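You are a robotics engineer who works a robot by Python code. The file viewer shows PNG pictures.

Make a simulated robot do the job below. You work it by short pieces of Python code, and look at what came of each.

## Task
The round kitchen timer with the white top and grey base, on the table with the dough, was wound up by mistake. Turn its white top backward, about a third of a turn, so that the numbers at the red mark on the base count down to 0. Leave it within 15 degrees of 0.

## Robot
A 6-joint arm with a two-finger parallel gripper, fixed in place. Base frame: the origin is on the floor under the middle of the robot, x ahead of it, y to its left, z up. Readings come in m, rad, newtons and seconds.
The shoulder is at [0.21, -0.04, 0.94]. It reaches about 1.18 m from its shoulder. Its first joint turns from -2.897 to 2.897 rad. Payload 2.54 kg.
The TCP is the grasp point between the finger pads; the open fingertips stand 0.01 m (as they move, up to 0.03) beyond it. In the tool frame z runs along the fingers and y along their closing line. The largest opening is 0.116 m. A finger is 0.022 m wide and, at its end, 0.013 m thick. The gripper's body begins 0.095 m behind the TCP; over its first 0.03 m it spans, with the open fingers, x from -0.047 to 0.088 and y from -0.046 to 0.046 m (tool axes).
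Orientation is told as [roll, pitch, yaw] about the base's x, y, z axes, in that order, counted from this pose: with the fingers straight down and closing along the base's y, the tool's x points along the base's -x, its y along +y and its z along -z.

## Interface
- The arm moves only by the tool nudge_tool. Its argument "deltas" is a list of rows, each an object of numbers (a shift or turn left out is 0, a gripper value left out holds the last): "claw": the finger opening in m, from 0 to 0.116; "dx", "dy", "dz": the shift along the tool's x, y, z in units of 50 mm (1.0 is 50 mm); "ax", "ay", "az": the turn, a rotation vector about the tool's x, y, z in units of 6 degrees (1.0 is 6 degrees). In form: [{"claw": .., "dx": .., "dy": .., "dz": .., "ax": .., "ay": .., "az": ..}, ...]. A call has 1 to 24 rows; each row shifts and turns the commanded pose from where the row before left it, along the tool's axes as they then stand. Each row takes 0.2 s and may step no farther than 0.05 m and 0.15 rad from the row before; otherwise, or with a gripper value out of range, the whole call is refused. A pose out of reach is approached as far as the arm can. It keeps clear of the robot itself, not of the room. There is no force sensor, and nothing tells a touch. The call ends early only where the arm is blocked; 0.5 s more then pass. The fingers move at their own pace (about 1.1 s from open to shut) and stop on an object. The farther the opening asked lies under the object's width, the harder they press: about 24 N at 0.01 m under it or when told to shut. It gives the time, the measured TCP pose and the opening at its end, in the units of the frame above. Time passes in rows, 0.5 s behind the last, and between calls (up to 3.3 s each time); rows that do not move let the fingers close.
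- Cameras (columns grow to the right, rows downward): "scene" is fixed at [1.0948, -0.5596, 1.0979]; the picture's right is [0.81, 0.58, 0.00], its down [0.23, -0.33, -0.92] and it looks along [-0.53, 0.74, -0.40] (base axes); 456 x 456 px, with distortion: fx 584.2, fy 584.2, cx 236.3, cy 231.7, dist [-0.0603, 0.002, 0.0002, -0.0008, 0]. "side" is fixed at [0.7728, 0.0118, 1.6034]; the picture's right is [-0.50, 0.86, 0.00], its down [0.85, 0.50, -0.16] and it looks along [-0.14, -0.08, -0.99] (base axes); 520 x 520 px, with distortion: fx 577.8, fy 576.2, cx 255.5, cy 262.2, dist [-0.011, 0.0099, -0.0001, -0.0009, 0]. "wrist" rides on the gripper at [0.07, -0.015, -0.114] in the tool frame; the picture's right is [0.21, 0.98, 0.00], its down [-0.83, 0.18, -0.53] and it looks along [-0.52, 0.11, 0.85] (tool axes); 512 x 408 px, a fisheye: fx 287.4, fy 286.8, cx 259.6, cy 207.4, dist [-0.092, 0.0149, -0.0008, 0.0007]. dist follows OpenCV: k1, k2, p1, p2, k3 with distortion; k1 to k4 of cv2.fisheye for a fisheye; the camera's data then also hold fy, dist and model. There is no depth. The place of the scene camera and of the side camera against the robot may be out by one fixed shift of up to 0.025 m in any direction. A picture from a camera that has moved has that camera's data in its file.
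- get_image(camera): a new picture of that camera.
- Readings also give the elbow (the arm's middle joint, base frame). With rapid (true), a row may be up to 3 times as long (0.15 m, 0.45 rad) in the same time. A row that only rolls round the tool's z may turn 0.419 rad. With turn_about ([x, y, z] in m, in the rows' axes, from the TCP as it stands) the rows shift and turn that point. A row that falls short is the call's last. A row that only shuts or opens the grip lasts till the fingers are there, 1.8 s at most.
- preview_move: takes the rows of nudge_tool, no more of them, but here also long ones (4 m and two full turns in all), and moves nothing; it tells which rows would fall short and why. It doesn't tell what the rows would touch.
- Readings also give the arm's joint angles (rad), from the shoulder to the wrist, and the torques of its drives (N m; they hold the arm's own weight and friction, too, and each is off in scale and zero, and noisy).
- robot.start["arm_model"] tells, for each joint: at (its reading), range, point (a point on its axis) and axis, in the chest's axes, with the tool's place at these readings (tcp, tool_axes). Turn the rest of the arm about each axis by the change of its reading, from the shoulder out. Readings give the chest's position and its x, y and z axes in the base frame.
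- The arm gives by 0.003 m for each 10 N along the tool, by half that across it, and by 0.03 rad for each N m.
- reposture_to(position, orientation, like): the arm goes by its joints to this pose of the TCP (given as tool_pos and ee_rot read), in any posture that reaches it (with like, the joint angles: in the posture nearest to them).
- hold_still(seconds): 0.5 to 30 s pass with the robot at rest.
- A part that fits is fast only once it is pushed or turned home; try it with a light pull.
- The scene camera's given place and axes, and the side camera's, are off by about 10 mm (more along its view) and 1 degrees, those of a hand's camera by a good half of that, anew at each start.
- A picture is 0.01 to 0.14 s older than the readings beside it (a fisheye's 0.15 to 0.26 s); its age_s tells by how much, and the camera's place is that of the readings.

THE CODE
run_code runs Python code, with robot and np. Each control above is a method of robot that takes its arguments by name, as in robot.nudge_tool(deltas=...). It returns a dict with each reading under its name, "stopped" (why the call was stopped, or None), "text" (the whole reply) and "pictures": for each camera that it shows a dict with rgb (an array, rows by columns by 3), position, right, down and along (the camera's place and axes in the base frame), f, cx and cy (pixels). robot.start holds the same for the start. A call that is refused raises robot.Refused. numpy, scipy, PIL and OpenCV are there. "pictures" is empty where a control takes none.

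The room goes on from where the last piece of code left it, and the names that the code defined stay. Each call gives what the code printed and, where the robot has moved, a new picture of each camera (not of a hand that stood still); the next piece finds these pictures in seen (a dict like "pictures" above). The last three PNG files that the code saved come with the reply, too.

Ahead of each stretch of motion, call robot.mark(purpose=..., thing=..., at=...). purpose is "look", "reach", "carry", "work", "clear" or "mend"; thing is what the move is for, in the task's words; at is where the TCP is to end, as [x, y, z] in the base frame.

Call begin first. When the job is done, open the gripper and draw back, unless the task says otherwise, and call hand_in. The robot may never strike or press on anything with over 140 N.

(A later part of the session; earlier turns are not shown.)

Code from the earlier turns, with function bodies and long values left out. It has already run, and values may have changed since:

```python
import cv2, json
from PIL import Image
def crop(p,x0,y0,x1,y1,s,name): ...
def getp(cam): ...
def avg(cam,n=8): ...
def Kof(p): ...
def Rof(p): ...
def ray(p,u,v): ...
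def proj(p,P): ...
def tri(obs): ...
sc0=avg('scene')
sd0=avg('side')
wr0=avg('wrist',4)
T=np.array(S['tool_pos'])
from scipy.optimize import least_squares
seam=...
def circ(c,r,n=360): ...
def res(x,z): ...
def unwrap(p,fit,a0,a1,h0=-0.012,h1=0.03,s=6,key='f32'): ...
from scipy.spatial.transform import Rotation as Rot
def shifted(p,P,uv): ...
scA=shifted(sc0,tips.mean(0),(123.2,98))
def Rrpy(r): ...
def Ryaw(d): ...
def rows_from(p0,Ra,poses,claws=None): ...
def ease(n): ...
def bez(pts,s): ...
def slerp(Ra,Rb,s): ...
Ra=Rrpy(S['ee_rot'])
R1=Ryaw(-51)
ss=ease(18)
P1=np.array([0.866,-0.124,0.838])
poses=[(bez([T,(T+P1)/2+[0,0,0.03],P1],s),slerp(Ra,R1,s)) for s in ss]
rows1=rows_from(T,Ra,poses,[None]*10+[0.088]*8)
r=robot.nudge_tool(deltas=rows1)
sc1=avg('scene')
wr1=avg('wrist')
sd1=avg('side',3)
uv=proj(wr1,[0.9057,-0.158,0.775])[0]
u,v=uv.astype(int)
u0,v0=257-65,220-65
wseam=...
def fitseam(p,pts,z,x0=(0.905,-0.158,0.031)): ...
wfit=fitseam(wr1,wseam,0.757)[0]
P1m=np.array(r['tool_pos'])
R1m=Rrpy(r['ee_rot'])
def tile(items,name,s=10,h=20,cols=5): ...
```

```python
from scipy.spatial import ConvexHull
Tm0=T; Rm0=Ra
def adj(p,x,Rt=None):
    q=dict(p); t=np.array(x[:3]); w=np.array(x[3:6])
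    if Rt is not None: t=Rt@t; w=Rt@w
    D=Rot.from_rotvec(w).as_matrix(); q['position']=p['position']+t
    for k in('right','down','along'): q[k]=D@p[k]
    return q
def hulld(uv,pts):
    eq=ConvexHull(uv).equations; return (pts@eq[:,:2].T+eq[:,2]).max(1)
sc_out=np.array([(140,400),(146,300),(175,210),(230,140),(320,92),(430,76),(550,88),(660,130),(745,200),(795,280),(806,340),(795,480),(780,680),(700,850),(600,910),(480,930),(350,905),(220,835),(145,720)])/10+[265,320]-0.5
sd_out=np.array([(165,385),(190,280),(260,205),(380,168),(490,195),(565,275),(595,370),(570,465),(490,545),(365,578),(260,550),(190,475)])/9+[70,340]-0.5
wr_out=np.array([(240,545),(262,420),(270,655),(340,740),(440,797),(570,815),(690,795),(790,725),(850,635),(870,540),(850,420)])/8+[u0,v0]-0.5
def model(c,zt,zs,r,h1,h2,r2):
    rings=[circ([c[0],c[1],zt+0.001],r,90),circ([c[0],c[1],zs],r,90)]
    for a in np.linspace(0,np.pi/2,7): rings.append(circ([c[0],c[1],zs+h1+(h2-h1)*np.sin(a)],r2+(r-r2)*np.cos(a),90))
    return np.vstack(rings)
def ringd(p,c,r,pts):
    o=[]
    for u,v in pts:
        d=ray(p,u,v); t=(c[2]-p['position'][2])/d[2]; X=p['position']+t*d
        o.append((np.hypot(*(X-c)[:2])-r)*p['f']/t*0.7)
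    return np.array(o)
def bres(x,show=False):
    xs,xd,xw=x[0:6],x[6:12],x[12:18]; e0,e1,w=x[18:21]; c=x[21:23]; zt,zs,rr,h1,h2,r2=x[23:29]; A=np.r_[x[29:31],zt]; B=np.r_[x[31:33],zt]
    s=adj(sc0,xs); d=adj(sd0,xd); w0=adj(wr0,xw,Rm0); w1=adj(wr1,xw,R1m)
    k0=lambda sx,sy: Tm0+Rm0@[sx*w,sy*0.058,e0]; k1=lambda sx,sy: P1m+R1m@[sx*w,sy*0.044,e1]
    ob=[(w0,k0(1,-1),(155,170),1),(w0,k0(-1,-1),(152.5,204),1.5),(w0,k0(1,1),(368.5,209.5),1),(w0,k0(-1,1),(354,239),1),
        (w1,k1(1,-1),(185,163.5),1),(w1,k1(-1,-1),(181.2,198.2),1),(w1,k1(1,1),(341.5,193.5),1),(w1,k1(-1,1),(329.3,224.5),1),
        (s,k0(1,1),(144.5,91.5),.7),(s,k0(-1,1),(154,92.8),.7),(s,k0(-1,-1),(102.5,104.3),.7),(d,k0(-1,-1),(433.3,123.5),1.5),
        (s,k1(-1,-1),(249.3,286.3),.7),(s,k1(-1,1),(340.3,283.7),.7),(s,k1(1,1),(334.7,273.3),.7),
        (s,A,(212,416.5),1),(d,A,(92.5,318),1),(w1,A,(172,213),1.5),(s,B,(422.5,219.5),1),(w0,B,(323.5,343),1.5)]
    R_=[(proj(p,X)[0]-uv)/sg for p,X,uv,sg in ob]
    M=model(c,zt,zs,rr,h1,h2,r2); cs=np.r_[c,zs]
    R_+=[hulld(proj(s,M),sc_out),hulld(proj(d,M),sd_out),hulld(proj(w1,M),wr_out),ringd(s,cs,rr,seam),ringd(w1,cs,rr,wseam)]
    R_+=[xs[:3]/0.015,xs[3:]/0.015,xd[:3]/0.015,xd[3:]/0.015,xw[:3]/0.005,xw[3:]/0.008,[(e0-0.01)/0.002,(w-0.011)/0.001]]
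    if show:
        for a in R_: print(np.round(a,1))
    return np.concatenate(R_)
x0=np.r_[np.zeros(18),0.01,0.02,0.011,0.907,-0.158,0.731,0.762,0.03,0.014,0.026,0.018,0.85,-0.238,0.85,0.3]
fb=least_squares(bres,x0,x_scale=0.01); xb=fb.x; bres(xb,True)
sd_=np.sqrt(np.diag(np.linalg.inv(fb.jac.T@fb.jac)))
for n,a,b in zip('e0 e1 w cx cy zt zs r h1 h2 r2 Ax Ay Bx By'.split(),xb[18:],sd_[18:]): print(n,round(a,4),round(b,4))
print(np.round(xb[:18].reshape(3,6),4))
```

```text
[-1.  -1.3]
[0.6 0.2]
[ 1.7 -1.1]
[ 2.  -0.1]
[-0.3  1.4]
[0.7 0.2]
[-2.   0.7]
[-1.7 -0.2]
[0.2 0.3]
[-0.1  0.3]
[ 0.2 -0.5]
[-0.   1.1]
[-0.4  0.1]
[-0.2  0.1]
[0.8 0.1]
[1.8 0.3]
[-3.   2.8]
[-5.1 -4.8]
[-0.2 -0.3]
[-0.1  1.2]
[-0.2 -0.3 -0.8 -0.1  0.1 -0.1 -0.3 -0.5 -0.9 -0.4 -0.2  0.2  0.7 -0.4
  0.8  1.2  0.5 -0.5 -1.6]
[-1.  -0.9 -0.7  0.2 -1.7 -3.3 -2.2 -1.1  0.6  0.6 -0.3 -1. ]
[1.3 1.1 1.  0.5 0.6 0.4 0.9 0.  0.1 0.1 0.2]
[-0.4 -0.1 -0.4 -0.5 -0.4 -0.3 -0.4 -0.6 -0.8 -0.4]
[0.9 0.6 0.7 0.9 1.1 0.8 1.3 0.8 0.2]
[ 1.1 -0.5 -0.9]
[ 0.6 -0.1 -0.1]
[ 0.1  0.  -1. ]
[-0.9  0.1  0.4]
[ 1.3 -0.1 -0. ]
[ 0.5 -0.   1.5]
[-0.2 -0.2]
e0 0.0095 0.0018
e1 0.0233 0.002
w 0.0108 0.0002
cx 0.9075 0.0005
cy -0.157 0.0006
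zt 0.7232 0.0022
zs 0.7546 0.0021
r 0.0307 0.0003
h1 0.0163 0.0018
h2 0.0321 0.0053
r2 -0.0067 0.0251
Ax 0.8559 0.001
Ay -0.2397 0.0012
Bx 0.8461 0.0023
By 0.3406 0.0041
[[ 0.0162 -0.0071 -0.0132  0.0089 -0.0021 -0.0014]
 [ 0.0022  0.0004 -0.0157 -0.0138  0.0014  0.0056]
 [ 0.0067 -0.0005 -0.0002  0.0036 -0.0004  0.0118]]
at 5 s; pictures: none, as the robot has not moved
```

```python
def bres(x,show=False):
    xs,xd,xw=x[0:6],x[6:12],x[12:18]; e0,e1,w=x[18:21]; c=x[21:23]; zt,zs,rr,h1,h2,r2=x[23:29]; A=np.r_[x[29:31],zt]; B=np.r_[x[31:33],zt]; g0,g1=x[33:35]
    s=adj(sc0,xs); d=adj(sd0,xd); w0=adj(wr0,xw,Rm0); w1=adj(wr1,xw,R1m)
    k0=lambda sx,sy: Tm0+Rm0@[sx*w,sy*(0.058+g0),e0]; k1=lambda sx,sy: P1m+R1m@[sx*w,sy*(0.044+g1),e1]
    ob=[(w0,k0(1,-1),(155,170),1),(w0,k0(-1,-1),(152.5,204),1.5),(w0,k0(1,1),(368.5,209.5),1),(w0,k0(-1,1),(354,239),1),
        (w1,k1(1,-1),(185,163.5),1),(w1,k1(-1,-1),(181.2,198.2),1),(w1,k1(1,1),(341.5,193.5),1),(w1,k1(-1,1),(329.3,224.5),1),
        (s,k0(1,1),(144.5,91.5),.7),(s,k0(-1,1),(154,92.8),.7),(s,k0(-1,-1),(102.5,104.3),.7),(d,k0(-1,-1),(433.3,123.5),1.5),
        (s,k1(-1,-1),(249.3,286.3),.7),(s,k1(-1,1),(340.3,283.7),.7),(s,k1(1,1),(334.7,273.3),.7),
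        (s,A,(212,416.5),1),(d,A,(92.5,318),1),(s,B,(422.5,219.5),1),(w0,B,(323.5,343),1.5)]
    R_=[(proj(p,X)[0]-uv)/sg for p,X,uv,sg in ob]
    M=model(c,zt,zs,rr,h1,h2,r2); cs=np.r_[c,zs]
    R_+=[hulld(proj(s,M),sc_out),hulld(proj(d,M[90:]),sd_out),hulld(proj(w1,M),wr_out),ringd(s,cs,rr,seam),ringd(w1,cs,rr,wseam)]
    R_+=[xs[:3]/0.015,xs[3:]/0.015,xd[:3]/0.015,xd[3:]/0.015,xw[:3]/0.005,xw[3:]/0.008,[(e0-0.01)/0.002,(w-0.011)/0.001,g0/0.001,g1/0.001,(r2-0.015)/0.005]]
    if show: print([np.round(a,1).tolist() for a in R_])
    return np.concatenate(R_)
fb=least_squares(bres,np.r_[x0,0,0],x_scale=0.01); xb=fb.x; bres(xb,True)
sd_=np.sqrt(np.diag(np.linalg.inv(fb.jac.T@fb.jac)))
for n,a,b in zip('e0 e1 w cx cy zt zs r h1 h2 r2 Ax Ay Bx By g0 g1'.split(),xb[18:],sd_[18:]): print(n,round(a,4),round(b,4))
print(np.round(xb[:18].reshape(3,6),4))
```

```text
[[0.1, -1.0], [1.1, 0.5], [1.1, -0.4], [1.2, 0.4], [-1.0, 0.7], [-0.2, -0.5], [-1.0, 0.9], [-0.9, -0.3], [-0.4, 0.1], [-0.8, 0.1], [1.3, -0.1], [-0.0, 0.2], [0.0, 0.5], [-0.5, -0.1], [0.5, -0.0], [-0.2, -0.2], [-0.2, 0.3], [-0.1, -0.6], [-0.3, 0.6], [0.5, 0.4, -1.4, -0.6, 0.5, 0.7, 0.5, -0.3, -1.5, -1.2, 0.1, 0.5, 1.0, -0.7, 0.2, 0.6, -0.1, -0.8, -1.1], [0.0, 0.2, 0.1, 0.4, -0.4, -0.8, 0.2, 0.4, 0.4, -0.0, -0.2, -0.2], [0.5, 0.5, -0.3, -0.1, 0.4, 0.5, 0.9, -0.1, -0.6, -0.0, 0.4], [0.2, 0.4, 0.1, -0.1, -0.0, 0.0, -0.1, -0.3, -0.5, -0.2], [0.3, -0.1, -0.2, -0.0, 0.2, 0.0, 0.6, 0.4, -0.0], [1.2, -1.0, -0.3], [0.1, -0.3, -0.4], [0.1, -0.4, -0.9], [-0.5, -0.1, -0.2], [1.4, -0.4, 0.1], [-0.2, -0.1, 0.7], [-0.2, -0.2, -0.5, 0.7, 0.0]]
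Traceback (most recent call last):
  File "code9", line 18, in <module>
    sd_=np.sqrt(np.diag(np.linalg.inv(fb.jac.T@fb.jac)))
                        ~~~~~~~~~~~~~^^^^^^^^^^^^^^^^^
numpy.linalg.LinAlgError: Singular matrix
at 5 s; pictures: none, as the robot has not moved
```

```python
sd_=np.sqrt(np.diag(np.linalg.pinv(fb.jac.T@fb.jac)))
for n,a,b in zip('e0 e1 w cx cy zt zs r h1 h2 r2 Ax Ay Bx By g0 g1'.split(),xb[18:],sd_[18:]): print(n,round(a,4),round(b,4))
print(np.round(xb[:18].reshape(3,6),4))
s=adj(sc0,xb[:6])
im=cv2.resize(sc0['rgb'][315:425,260:360],None,fx=8,fy=8,interpolation=cv2.INTER_CUBIC)
for h in (xb[23]-xb[24],0,0.01,0.02):
    for q in proj(s,circ([xb[21],xb[22],xb[24]+h],xb[25],90)): cv2.circle(im,tuple(((q-[260,315]+0.5)*8).astype(int).tolist()),1,(255,0,255),-1)
Image.fromarray(im).save('a.png')
```

```text
code10:2: RuntimeWarning: invalid value encountered in sqrt
  sd_=np.sqrt(np.diag(np.linalg.pinv(fb.jac.T@fb.jac)))
e0 0.0096 0.0018
e1 0.0242 0.002
w 0.0108 0.0002
cx 0.9079 0.0006
cy -0.1571 0.0006
zt 0.7186 0.0024
zs 0.7521 0.0022
r 0.0309 0.0003
h1 0.0205 0.0008
h2 0.0055 nan
r2 0.015 0.005
Ax 0.8515 0.0012
Ay -0.2409 0.0014
Bx 0.8497 0.0028
By 0.3461 0.0044
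g0 -0.0005 0.0005
g1 0.0007 0.0004
[[ 0.018  -0.0155 -0.0042  0.0011 -0.0052 -0.0067]
 [ 0.0017 -0.0059 -0.0138 -0.0072 -0.002  -0.0029]
 [ 0.0068 -0.0019  0.0003 -0.0017 -0.0011  0.0053]]
at 5 s; pictures: a.png
```

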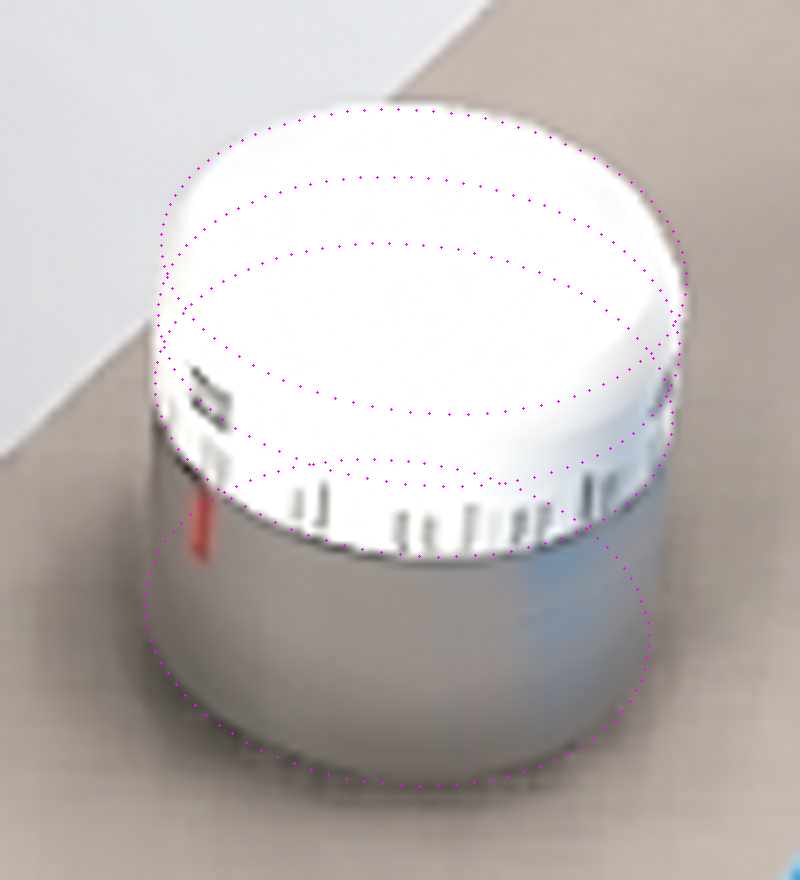

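```python
G=np.array([0.9078,-0.157,0.786])
poses=[(bez([P1,[G[0],G[1],0.828],[G[0],G[1],0.815],G],s),R1) for s in ease(8)]
robot.mark(purpose='reach',thing="the kitchen timer's white top",at=G.tolist())
r=robot.nudge_tool(deltas=rows_from(P1,R1,poses)); print(r['text'])
sc2=avg('scene',4); wr2=avg('wrist',4)
P2m=np.array(r['tool_pos']); R2m=Rrpy(r['ee_rot'])
crop(sc2,245,290,385,425,7,'a.png'); crop(wr2,150,120,380,310,4,'b.png')
```

```text
clock: 6.9
tool_pos: [0.9066, -0.1559, 0.7878]
ee_rot: [0.003, 0.006, -0.893]
finger_gap: 0.088
joint angles: [0.168, 0.719, 0.0, 2.225, 0.003, 1.571, 0.728]
joint torques: [-1.21, -32.9, 1.43, -14.2, -0.47, 0.0, -0.16]
elbow: [0.502, -0.09, 1.2738]
joints allow a turn about the tool's z of: [2.269, -3.665]
chest position: [0.2113, -0.0001, 0.9392]
chest axes: [[1.0, 0.0, -0.0011], [0.0, 1.0, 0.0006], [0.0011, -0.0006, 1.0]]
at 7 s; pictures: scene, wrist, side, a.png, b.png
```

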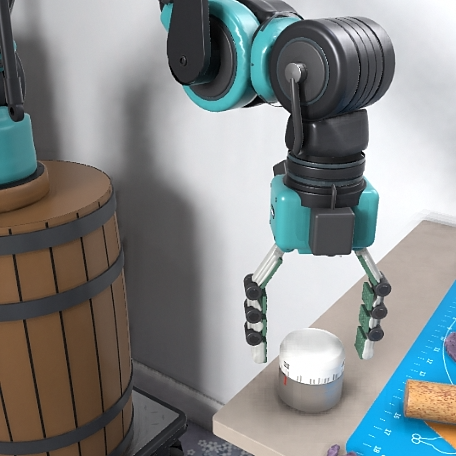

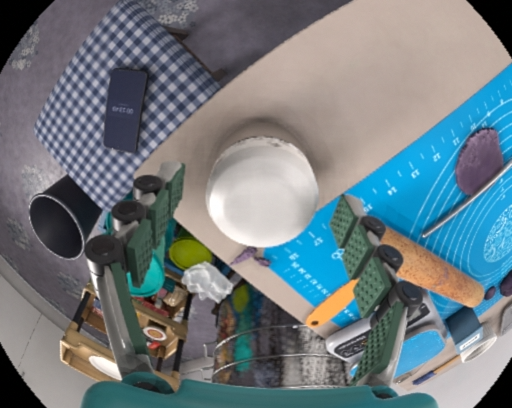

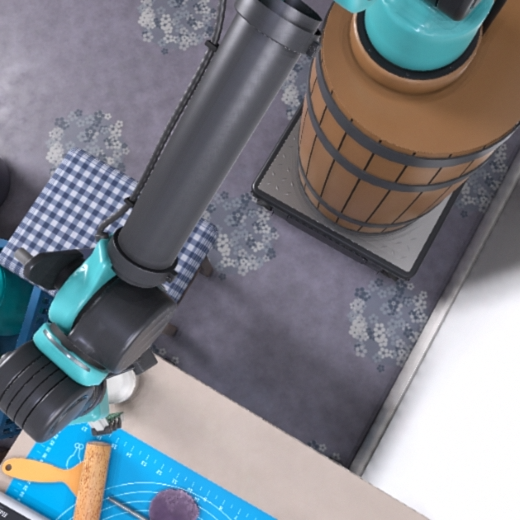

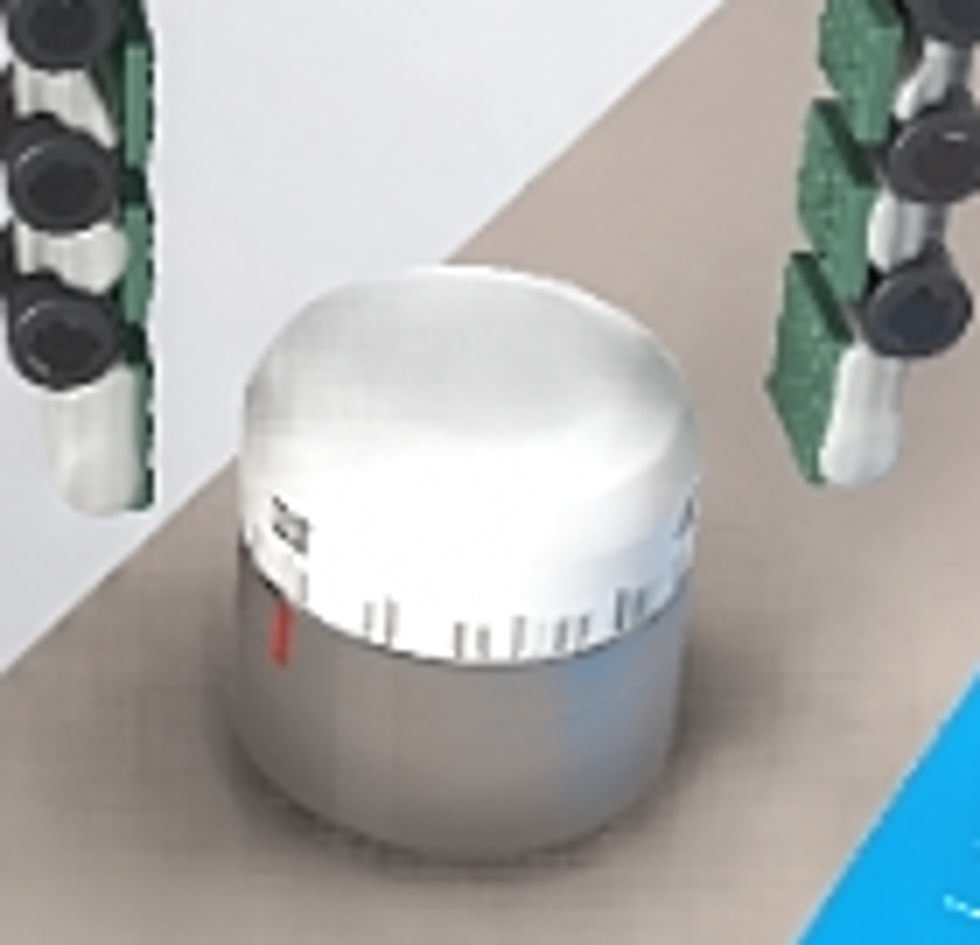

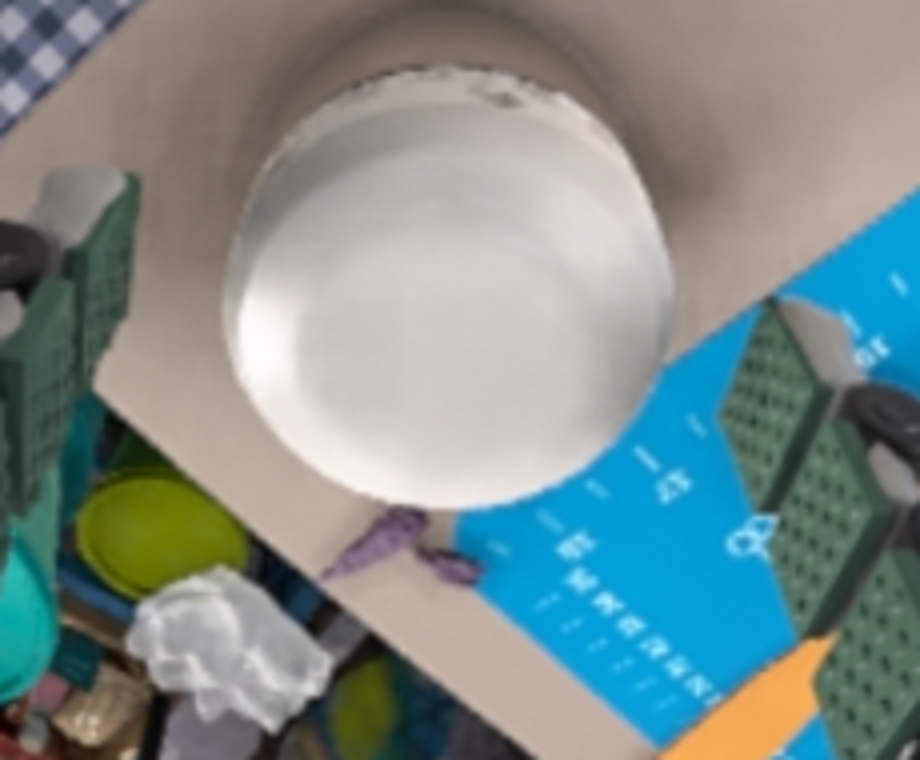

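```python
w2seam=np.array([(262,170),(300,122),(350,88),(410,68),(460,65),(520,76),(570,97),(605,130)])/4+[150,120]-0.5
w2out=np.array([(238,225),(222,300),(235,375),(280,448),(350,492),(440,511),(530,499),(610,448),(660,380),(677,305),(660,230)])/4+[150,120]-0.5
s2pts=np.array([(153,505),(812,483),(765,385)])/7+[245,290]-0.5
def bres2(x,show=False):
    a=bres(x); xs,xw=x[0:6],x[12:18]; e1,w=x[19:21]; c=x[21:23]; zt,zs,rr,h1,h2,r2=x[23:29]; g1=x[34]
    s=adj(sc0,xs); w2=adj(wr2,xw,R2m); k=lambda sx,sy: P2m+R2m@[sx*w,sy*(0.044+g1),e1]
    M=model(c,zt,zs,rr,h1,h2,r2)
    R_=[((proj(s,np.array([k(-1,-1),k(-1,1),k(1,1)]))-s2pts)/0.5).ravel(),hulld(proj(w2,M),w2out),ringd(w2,np.r_[c,zs],rr,w2seam),[(h2-0.027)/0.003]]
    if show: print([np.round(b,1).tolist() for b in R_])
    return np.concatenate([a]+R_)
xi=xb.copy(); xi[26:29]=[0.015,0.027,0.015]
f2=least_squares(bres2,xi,x_scale=0.01); x2=f2.x; bres2(x2,True)
print(dict(zip('e0 e1 w cx cy zt zs r h1 h2 r2'.split(),np.round(x2[18:29],4).tolist())))
print('seam centre in tool frame',R2m.T@(np.r_[x2[21:23],x2[24]]-P2m))
```

```text
[[-0.7, 0.0, -0.9, -1.0, 1.2, 0.0], [-0.1, -0.3, -0.5, 0.6, -0.0, -0.2, 0.2, -0.6, -0.5, 0.1, -0.4], [-0.4, -0.4, -0.4, -0.1, -0.1, -0.1, 0.3, -0.4], [0.1]]
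{'e0': 0.0096, 'e1': 0.024, 'w': 0.0109, 'cx': 0.9081, 'cy': -0.1574, 'zt': 0.7198, 'zs': 0.7531, 'r': 0.031, 'h1': 0.0163, 'h2': 0.0273, 'r2': 0.016}
seam centre in tool frame [-2.31222785e-03  7.88523468e-05  3.47239707e-02]
at 7 s; pictures: none, as the robot has not moved
```

```python
G2=G+R1@[-0.0018,0,0.0015]
robot.mark(purpose='reach',thing="the kitchen timer's white top",at=G2.tolist())
r=robot.nudge_tool(deltas=[dict(dx=-0.036,dz=0.03,claw=0.075),dict(claw=0.05)]); print(r['text'])
sc3=avg('scene',4); wr3=avg('wrist',4)
crop(sc3,245,290,385,425,7,'a.png'); crop(wr3,150,110,380,300,4,'b.png')
```

```text
clock: 7.6
tool_pos: [0.9085, -0.1574, 0.7863]
ee_rot: [0.001, 0.008, -0.893]
finger_gap: 0.0619
joint angles: [0.168, 0.721, 0.0, 2.225, 0.003, 1.573, 0.726]
joint torques: [-1.14, -32.71, 1.74, -13.71, -0.67, 0.22, -0.11]
elbow: [0.5015, -0.0893, 1.2722]
joints allow a turn about the tool's z of: [2.269, -3.665]
chest position: [0.2113, -0.0, 0.9392]
chest axes: [[1.0, 0.0, -0.001], [0.0, 1.0, 0.0006], [0.001, -0.0006, 1.0]]
at 8 s; pictures: scene, wrist, side, a.png, b.png
```

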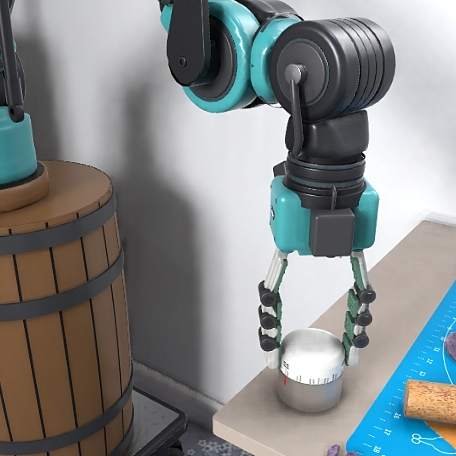

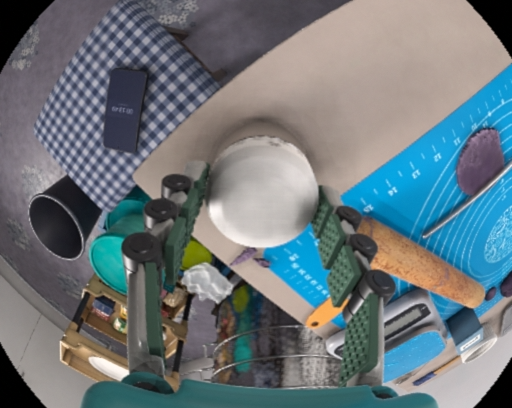

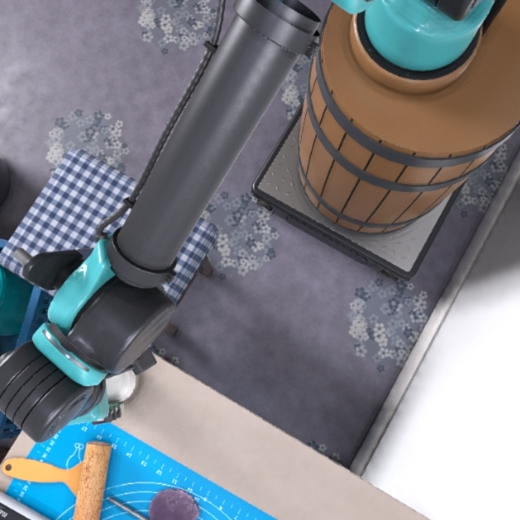

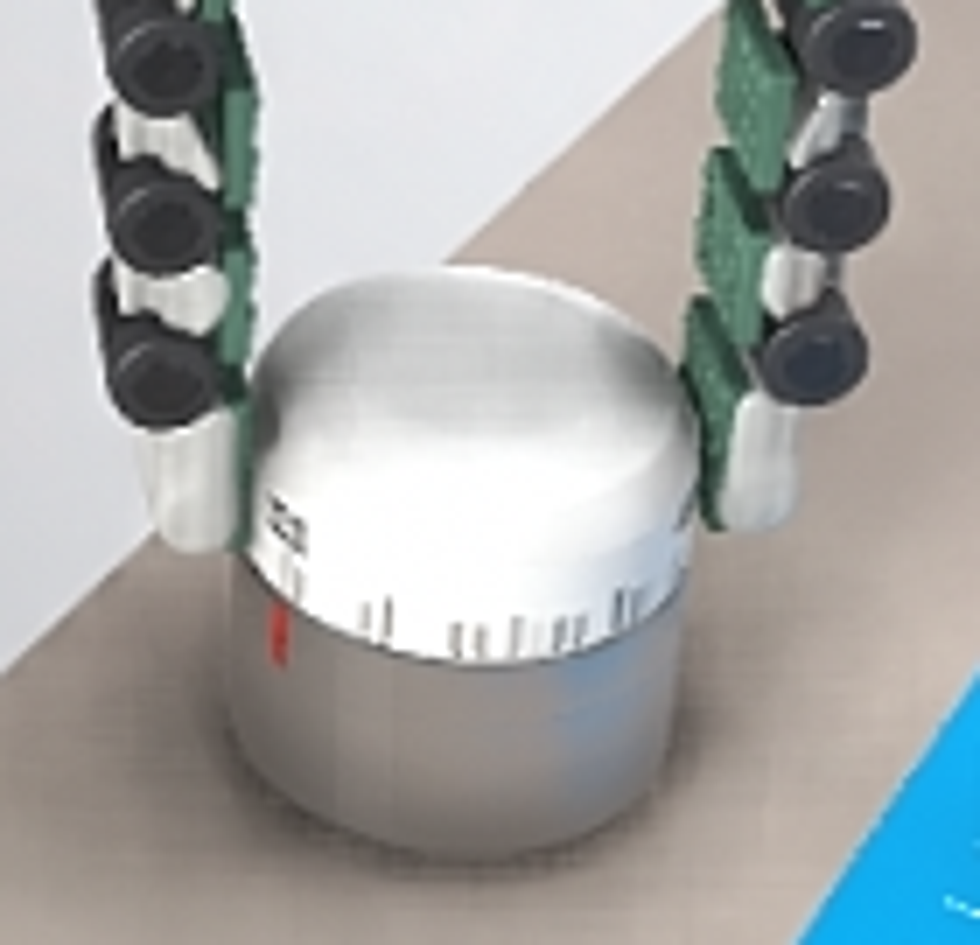

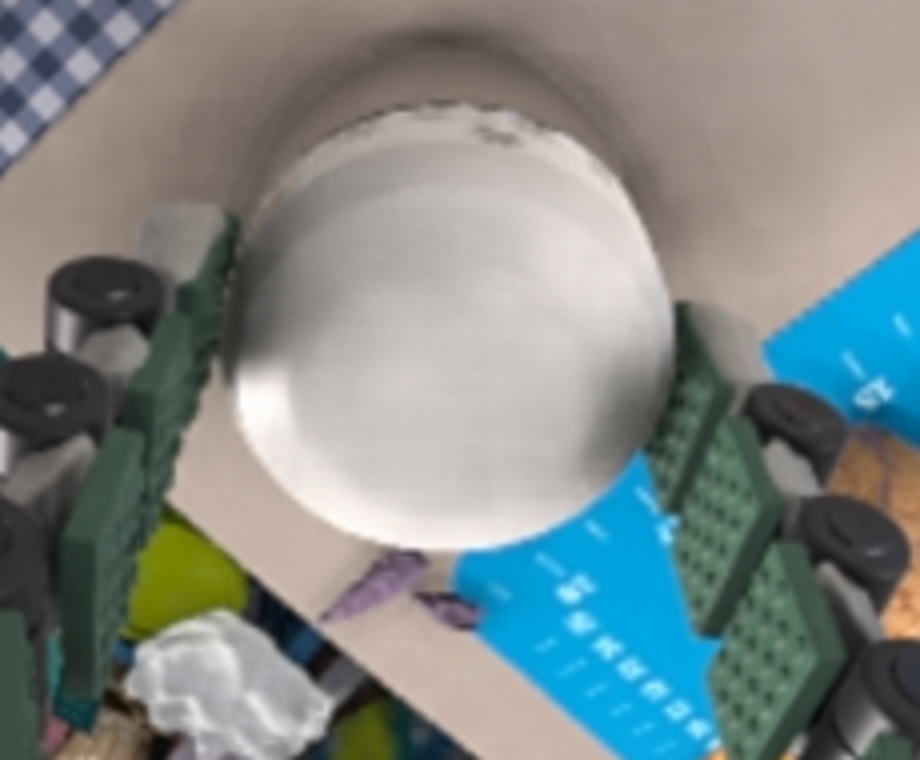

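```python
robot.mark(purpose='work',thing="turn the timer's white top backward to 0",at=(G2-[0,0,0.001]).tolist())
r=robot.nudge_tool(deltas=[dict(dz=0.025,az=-0.4),dict(az=-1.0),dict(az=-1.2),dict(az=-0.9)]); print(r['text'])
sc4=avg('scene',4); wr4=avg('wrist',4)
crop(sc4,245,290,385,425,7,'a.png'); crop(wr4,150,110,380,300,4,'b.png')
fit=(x2[21],x2[22],x2[24],x2[25])
Image.fromarray(np.vstack([unwrap(adj(p,x2[:6]),fit,-155,25,h1=0.018) for p in (sc3,sc4)])).save('c.png')
```

```text
clock: 8.8
tool_pos: [0.909, -0.1596, 0.7871]
ee_rot: [0.0, 0.007, -0.522]
finger_gap: 0.0619
joint angles: [0.169, 0.724, 0.0, 2.224, 0.002, 1.574, 0.354]
joint torques: [-0.76, -31.44, 1.72, -13.17, -0.43, -0.38, -0.19]
elbow: [0.5006, -0.091, 1.2734]
joints allow a turn about the tool's z of: [2.618, -3.316]
chest position: [0.2111, -0.0, 0.9392]
chest axes: [[1.0, 0.0, -0.0009], [0.0, 1.0, 0.0005], [0.0009, -0.0005, 1.0]]
at 9 s; pictures: scene, wrist, side, a.png, b.png, c.png
```

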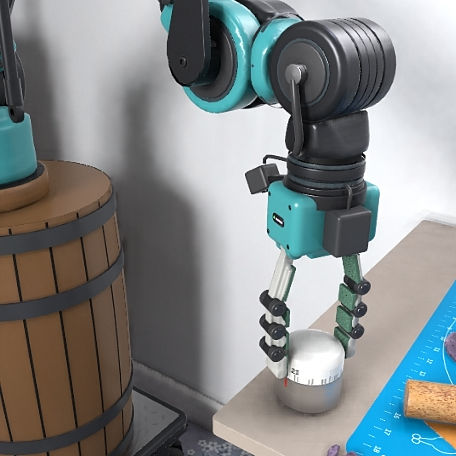

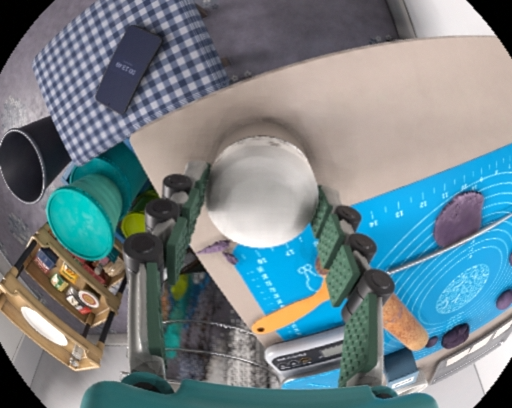

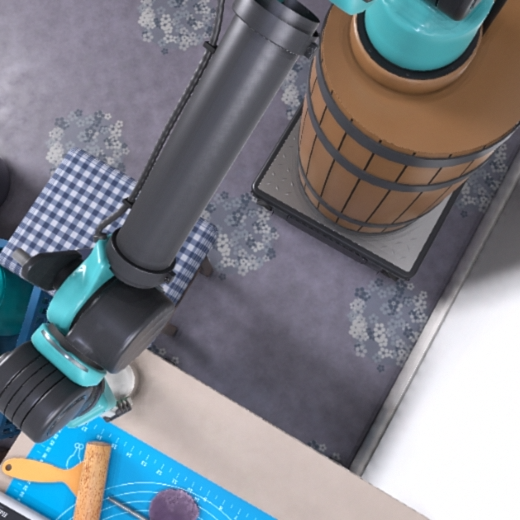

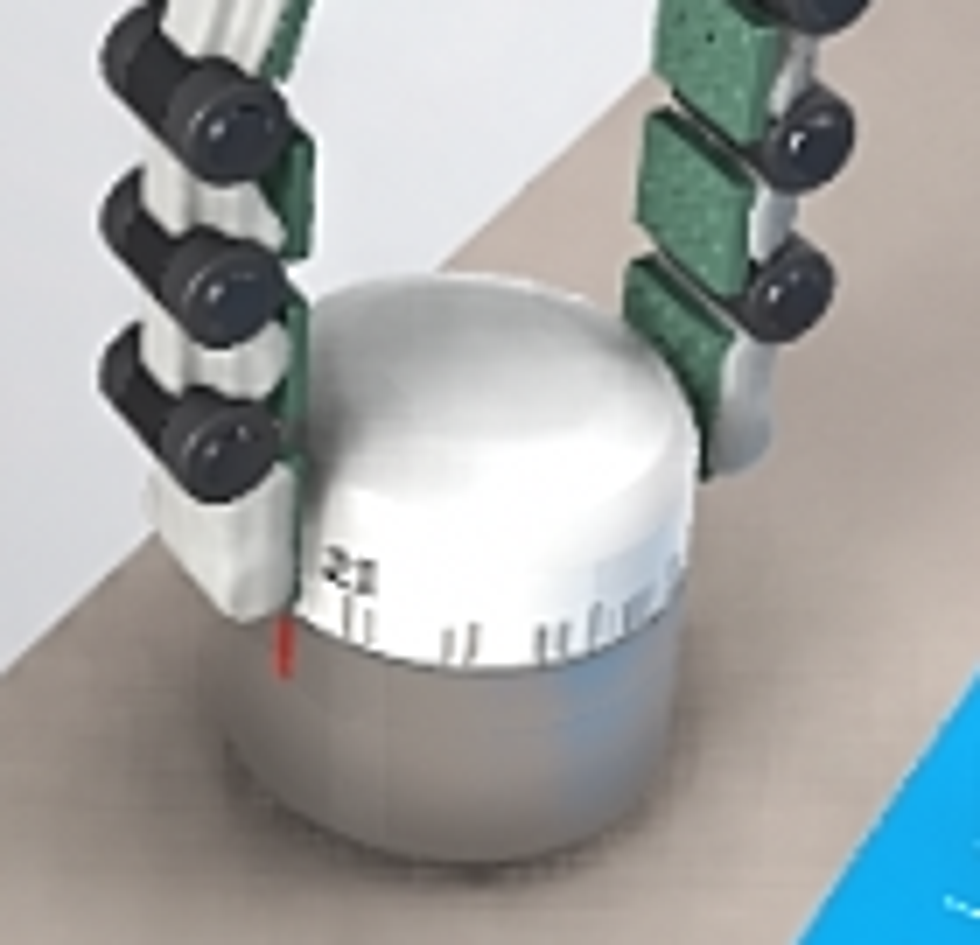

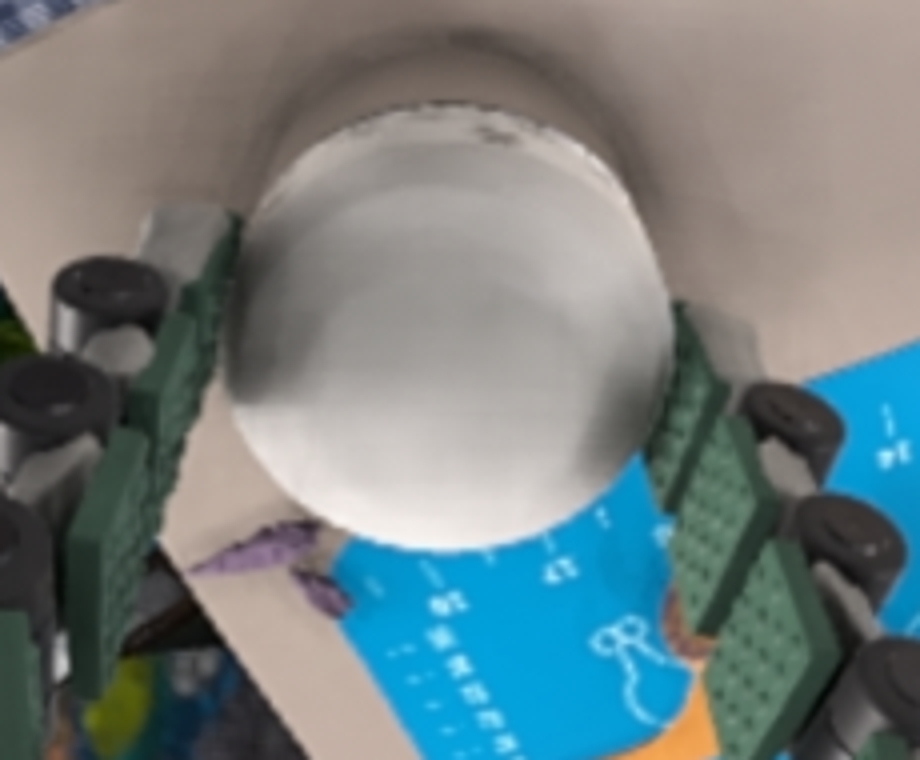

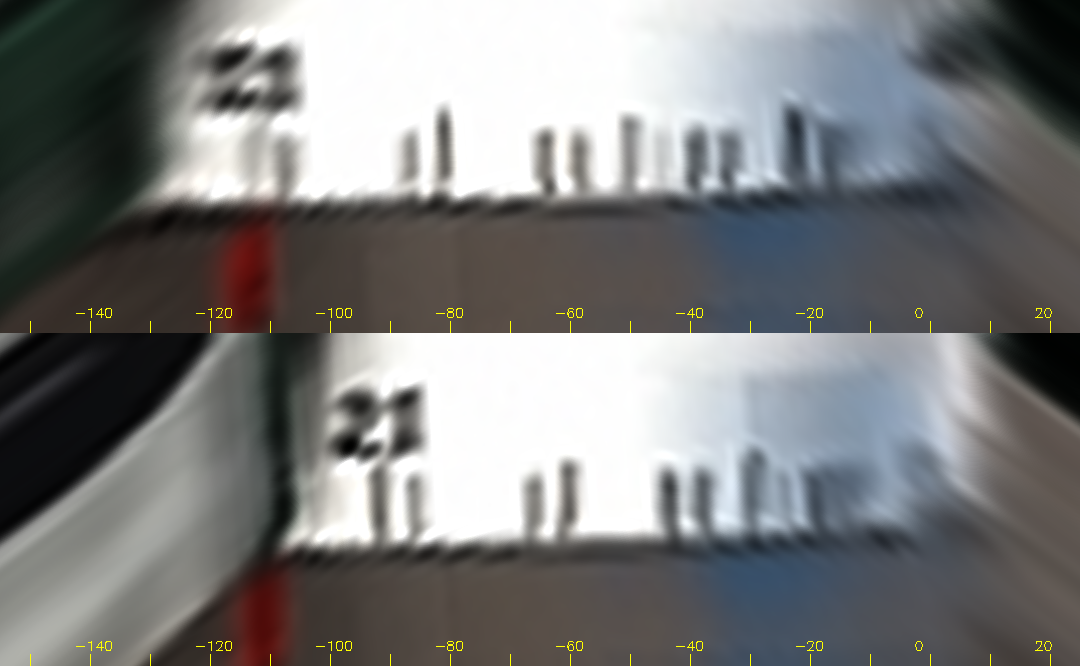

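```python
w=np.array([0.4,0.8,1,1,1,1,1,1,1,1,0.8,0.55,0.3]); w=w/w.sum()*97/6
r=robot.nudge_tool(deltas=[dict(az=-float(a)) for a in w]); print(r['text'])
sc5=avg('scene',6); wr5=avg('wrist',6)
crop(sc5,245,290,385,425,7,'a.png'); crop(wr5,190,100,330,200,7,'b.png')
Image.fromarray(np.vstack([unwrap(adj(p,x2[:6]),fit,-155,25,h1=0.018) for p in (sc3,sc5)])).save('c.png')
```

```text
clock: 11.7
tool_pos: [0.9069, -0.1593, 0.7873]
ee_rot: [0.001, 0.003, 1.168]
finger_gap: 0.0619
joint angles: [0.169, 0.723, 0.0, 2.225, -0.002, 1.571, -1.339]
joint torques: [-1.73, -31.61, 1.43, -12.63, -0.21, -0.14, -0.17]
elbow: [0.4999, -0.0894, 1.2727]
joints allow a turn about the tool's z of: [4.189, -1.571]
chest position: [0.2111, -0.0001, 0.9392]
chest axes: [[1.0, 0.0, -0.0009], [0.0, 1.0, 0.0006], [0.0009, -0.0006, 1.0]]
at 12 s; pictures: scene, wrist, side, a.png, b.png, c.png
```

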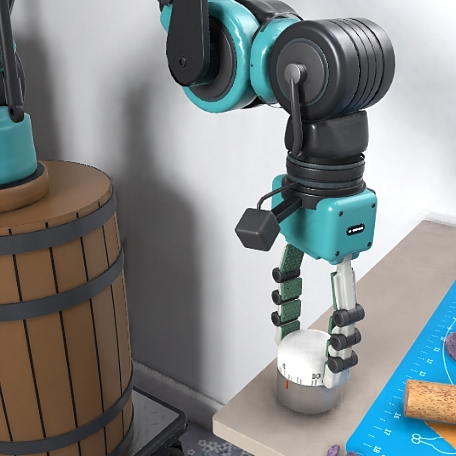

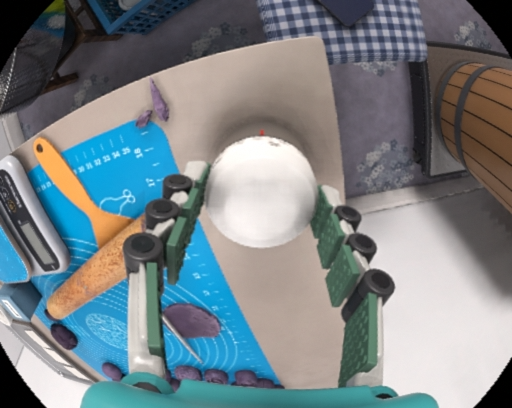

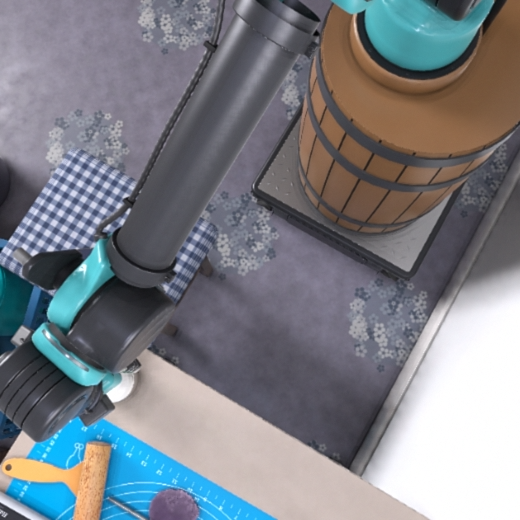

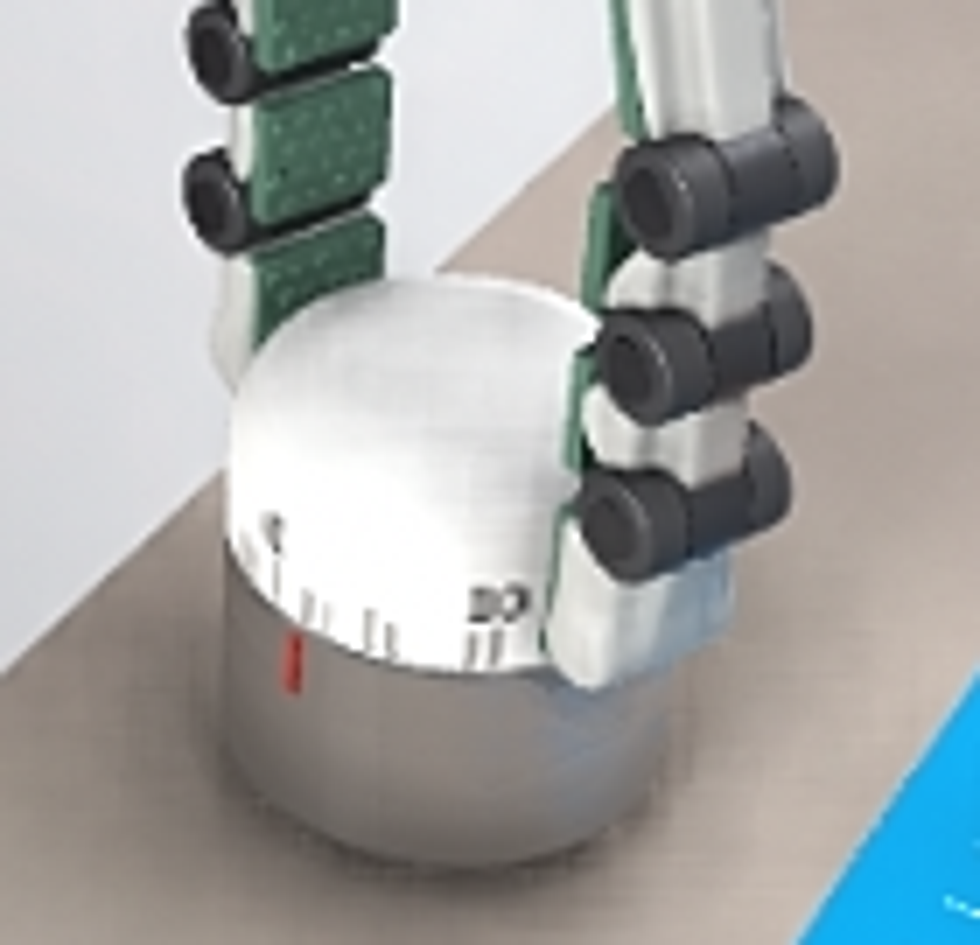

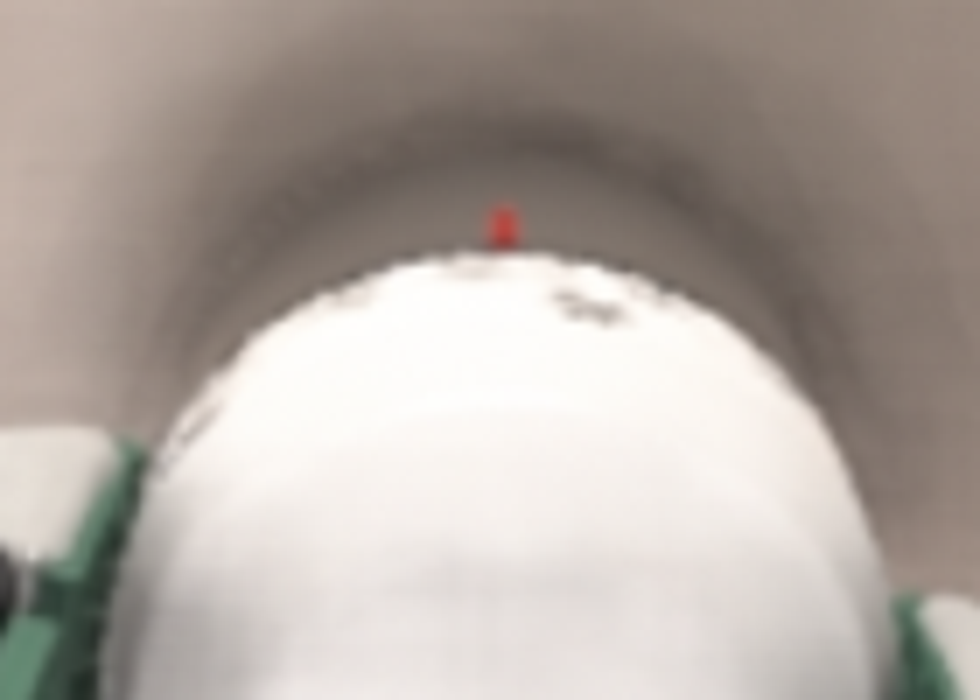

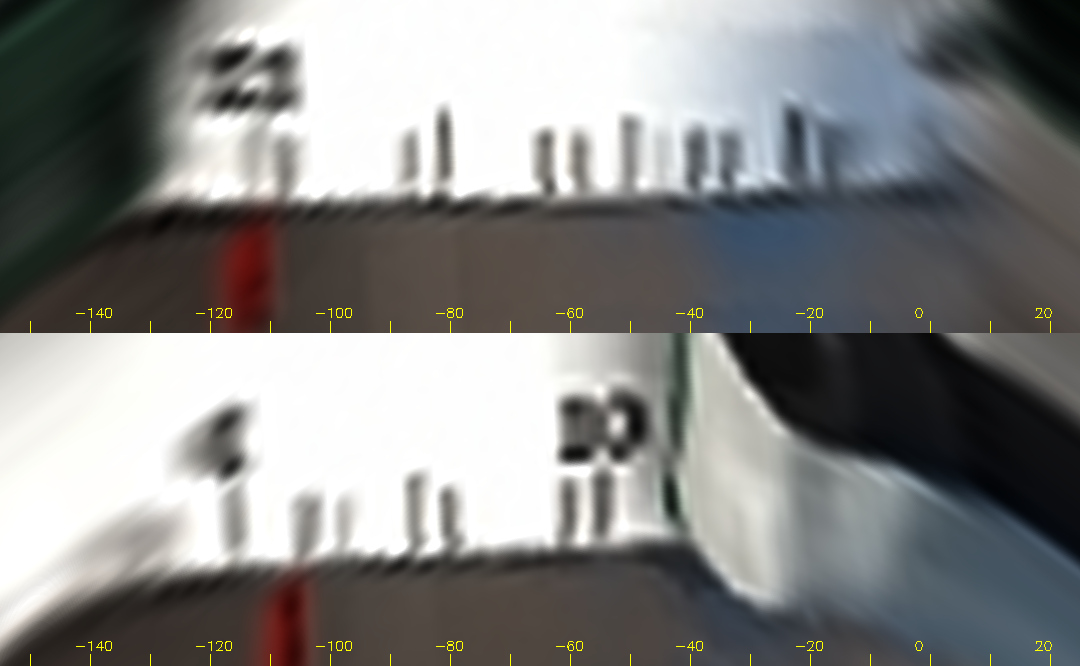

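```python
r=robot.nudge_tool(deltas=[dict(az=-0.5),dict(az=-0.6),dict(az=-0.4)]); print(r['text'])
sc6=avg('scene',6); wr6=avg('wrist',6)
crop(sc6,245,290,385,425,7,'a.png'); crop(wr6,190,100,330,200,7,'b.png')
fit6=(r['tool_pos'][0],r['tool_pos'][1],x2[24],x2[25])
Image.fromarray(np.vstack([unwrap(adj(p,x2[:6]),fit6,-155,25,h1=0.018) for p in (sc5,sc6)])).save('c.png')
```

```text
clock: 12.5
tool_pos: [0.9071, -0.1594, 0.7873]
ee_rot: [0.002, 0.005, 1.32]
finger_gap: 0.0619
joint angles: [0.169, 0.723, 0.0, 2.225, -0.003, 1.571, -1.491]
joint torques: [-1.95, -31.24, 1.46, -11.39, -0.12, -0.11, -0.04]
elbow: [0.4999, -0.0894, 1.2727]
joints allow a turn about the tool's z of: [4.363, -1.396]
chest position: [0.2111, -0.0, 0.9393]
chest axes: [[1.0, 0.0, -0.0008], [0.0, 1.0, 0.0006], [0.0008, -0.0006, 1.0]]
at 12 s; pictures: scene, wrist, side, a.png, b.png, c.png
```

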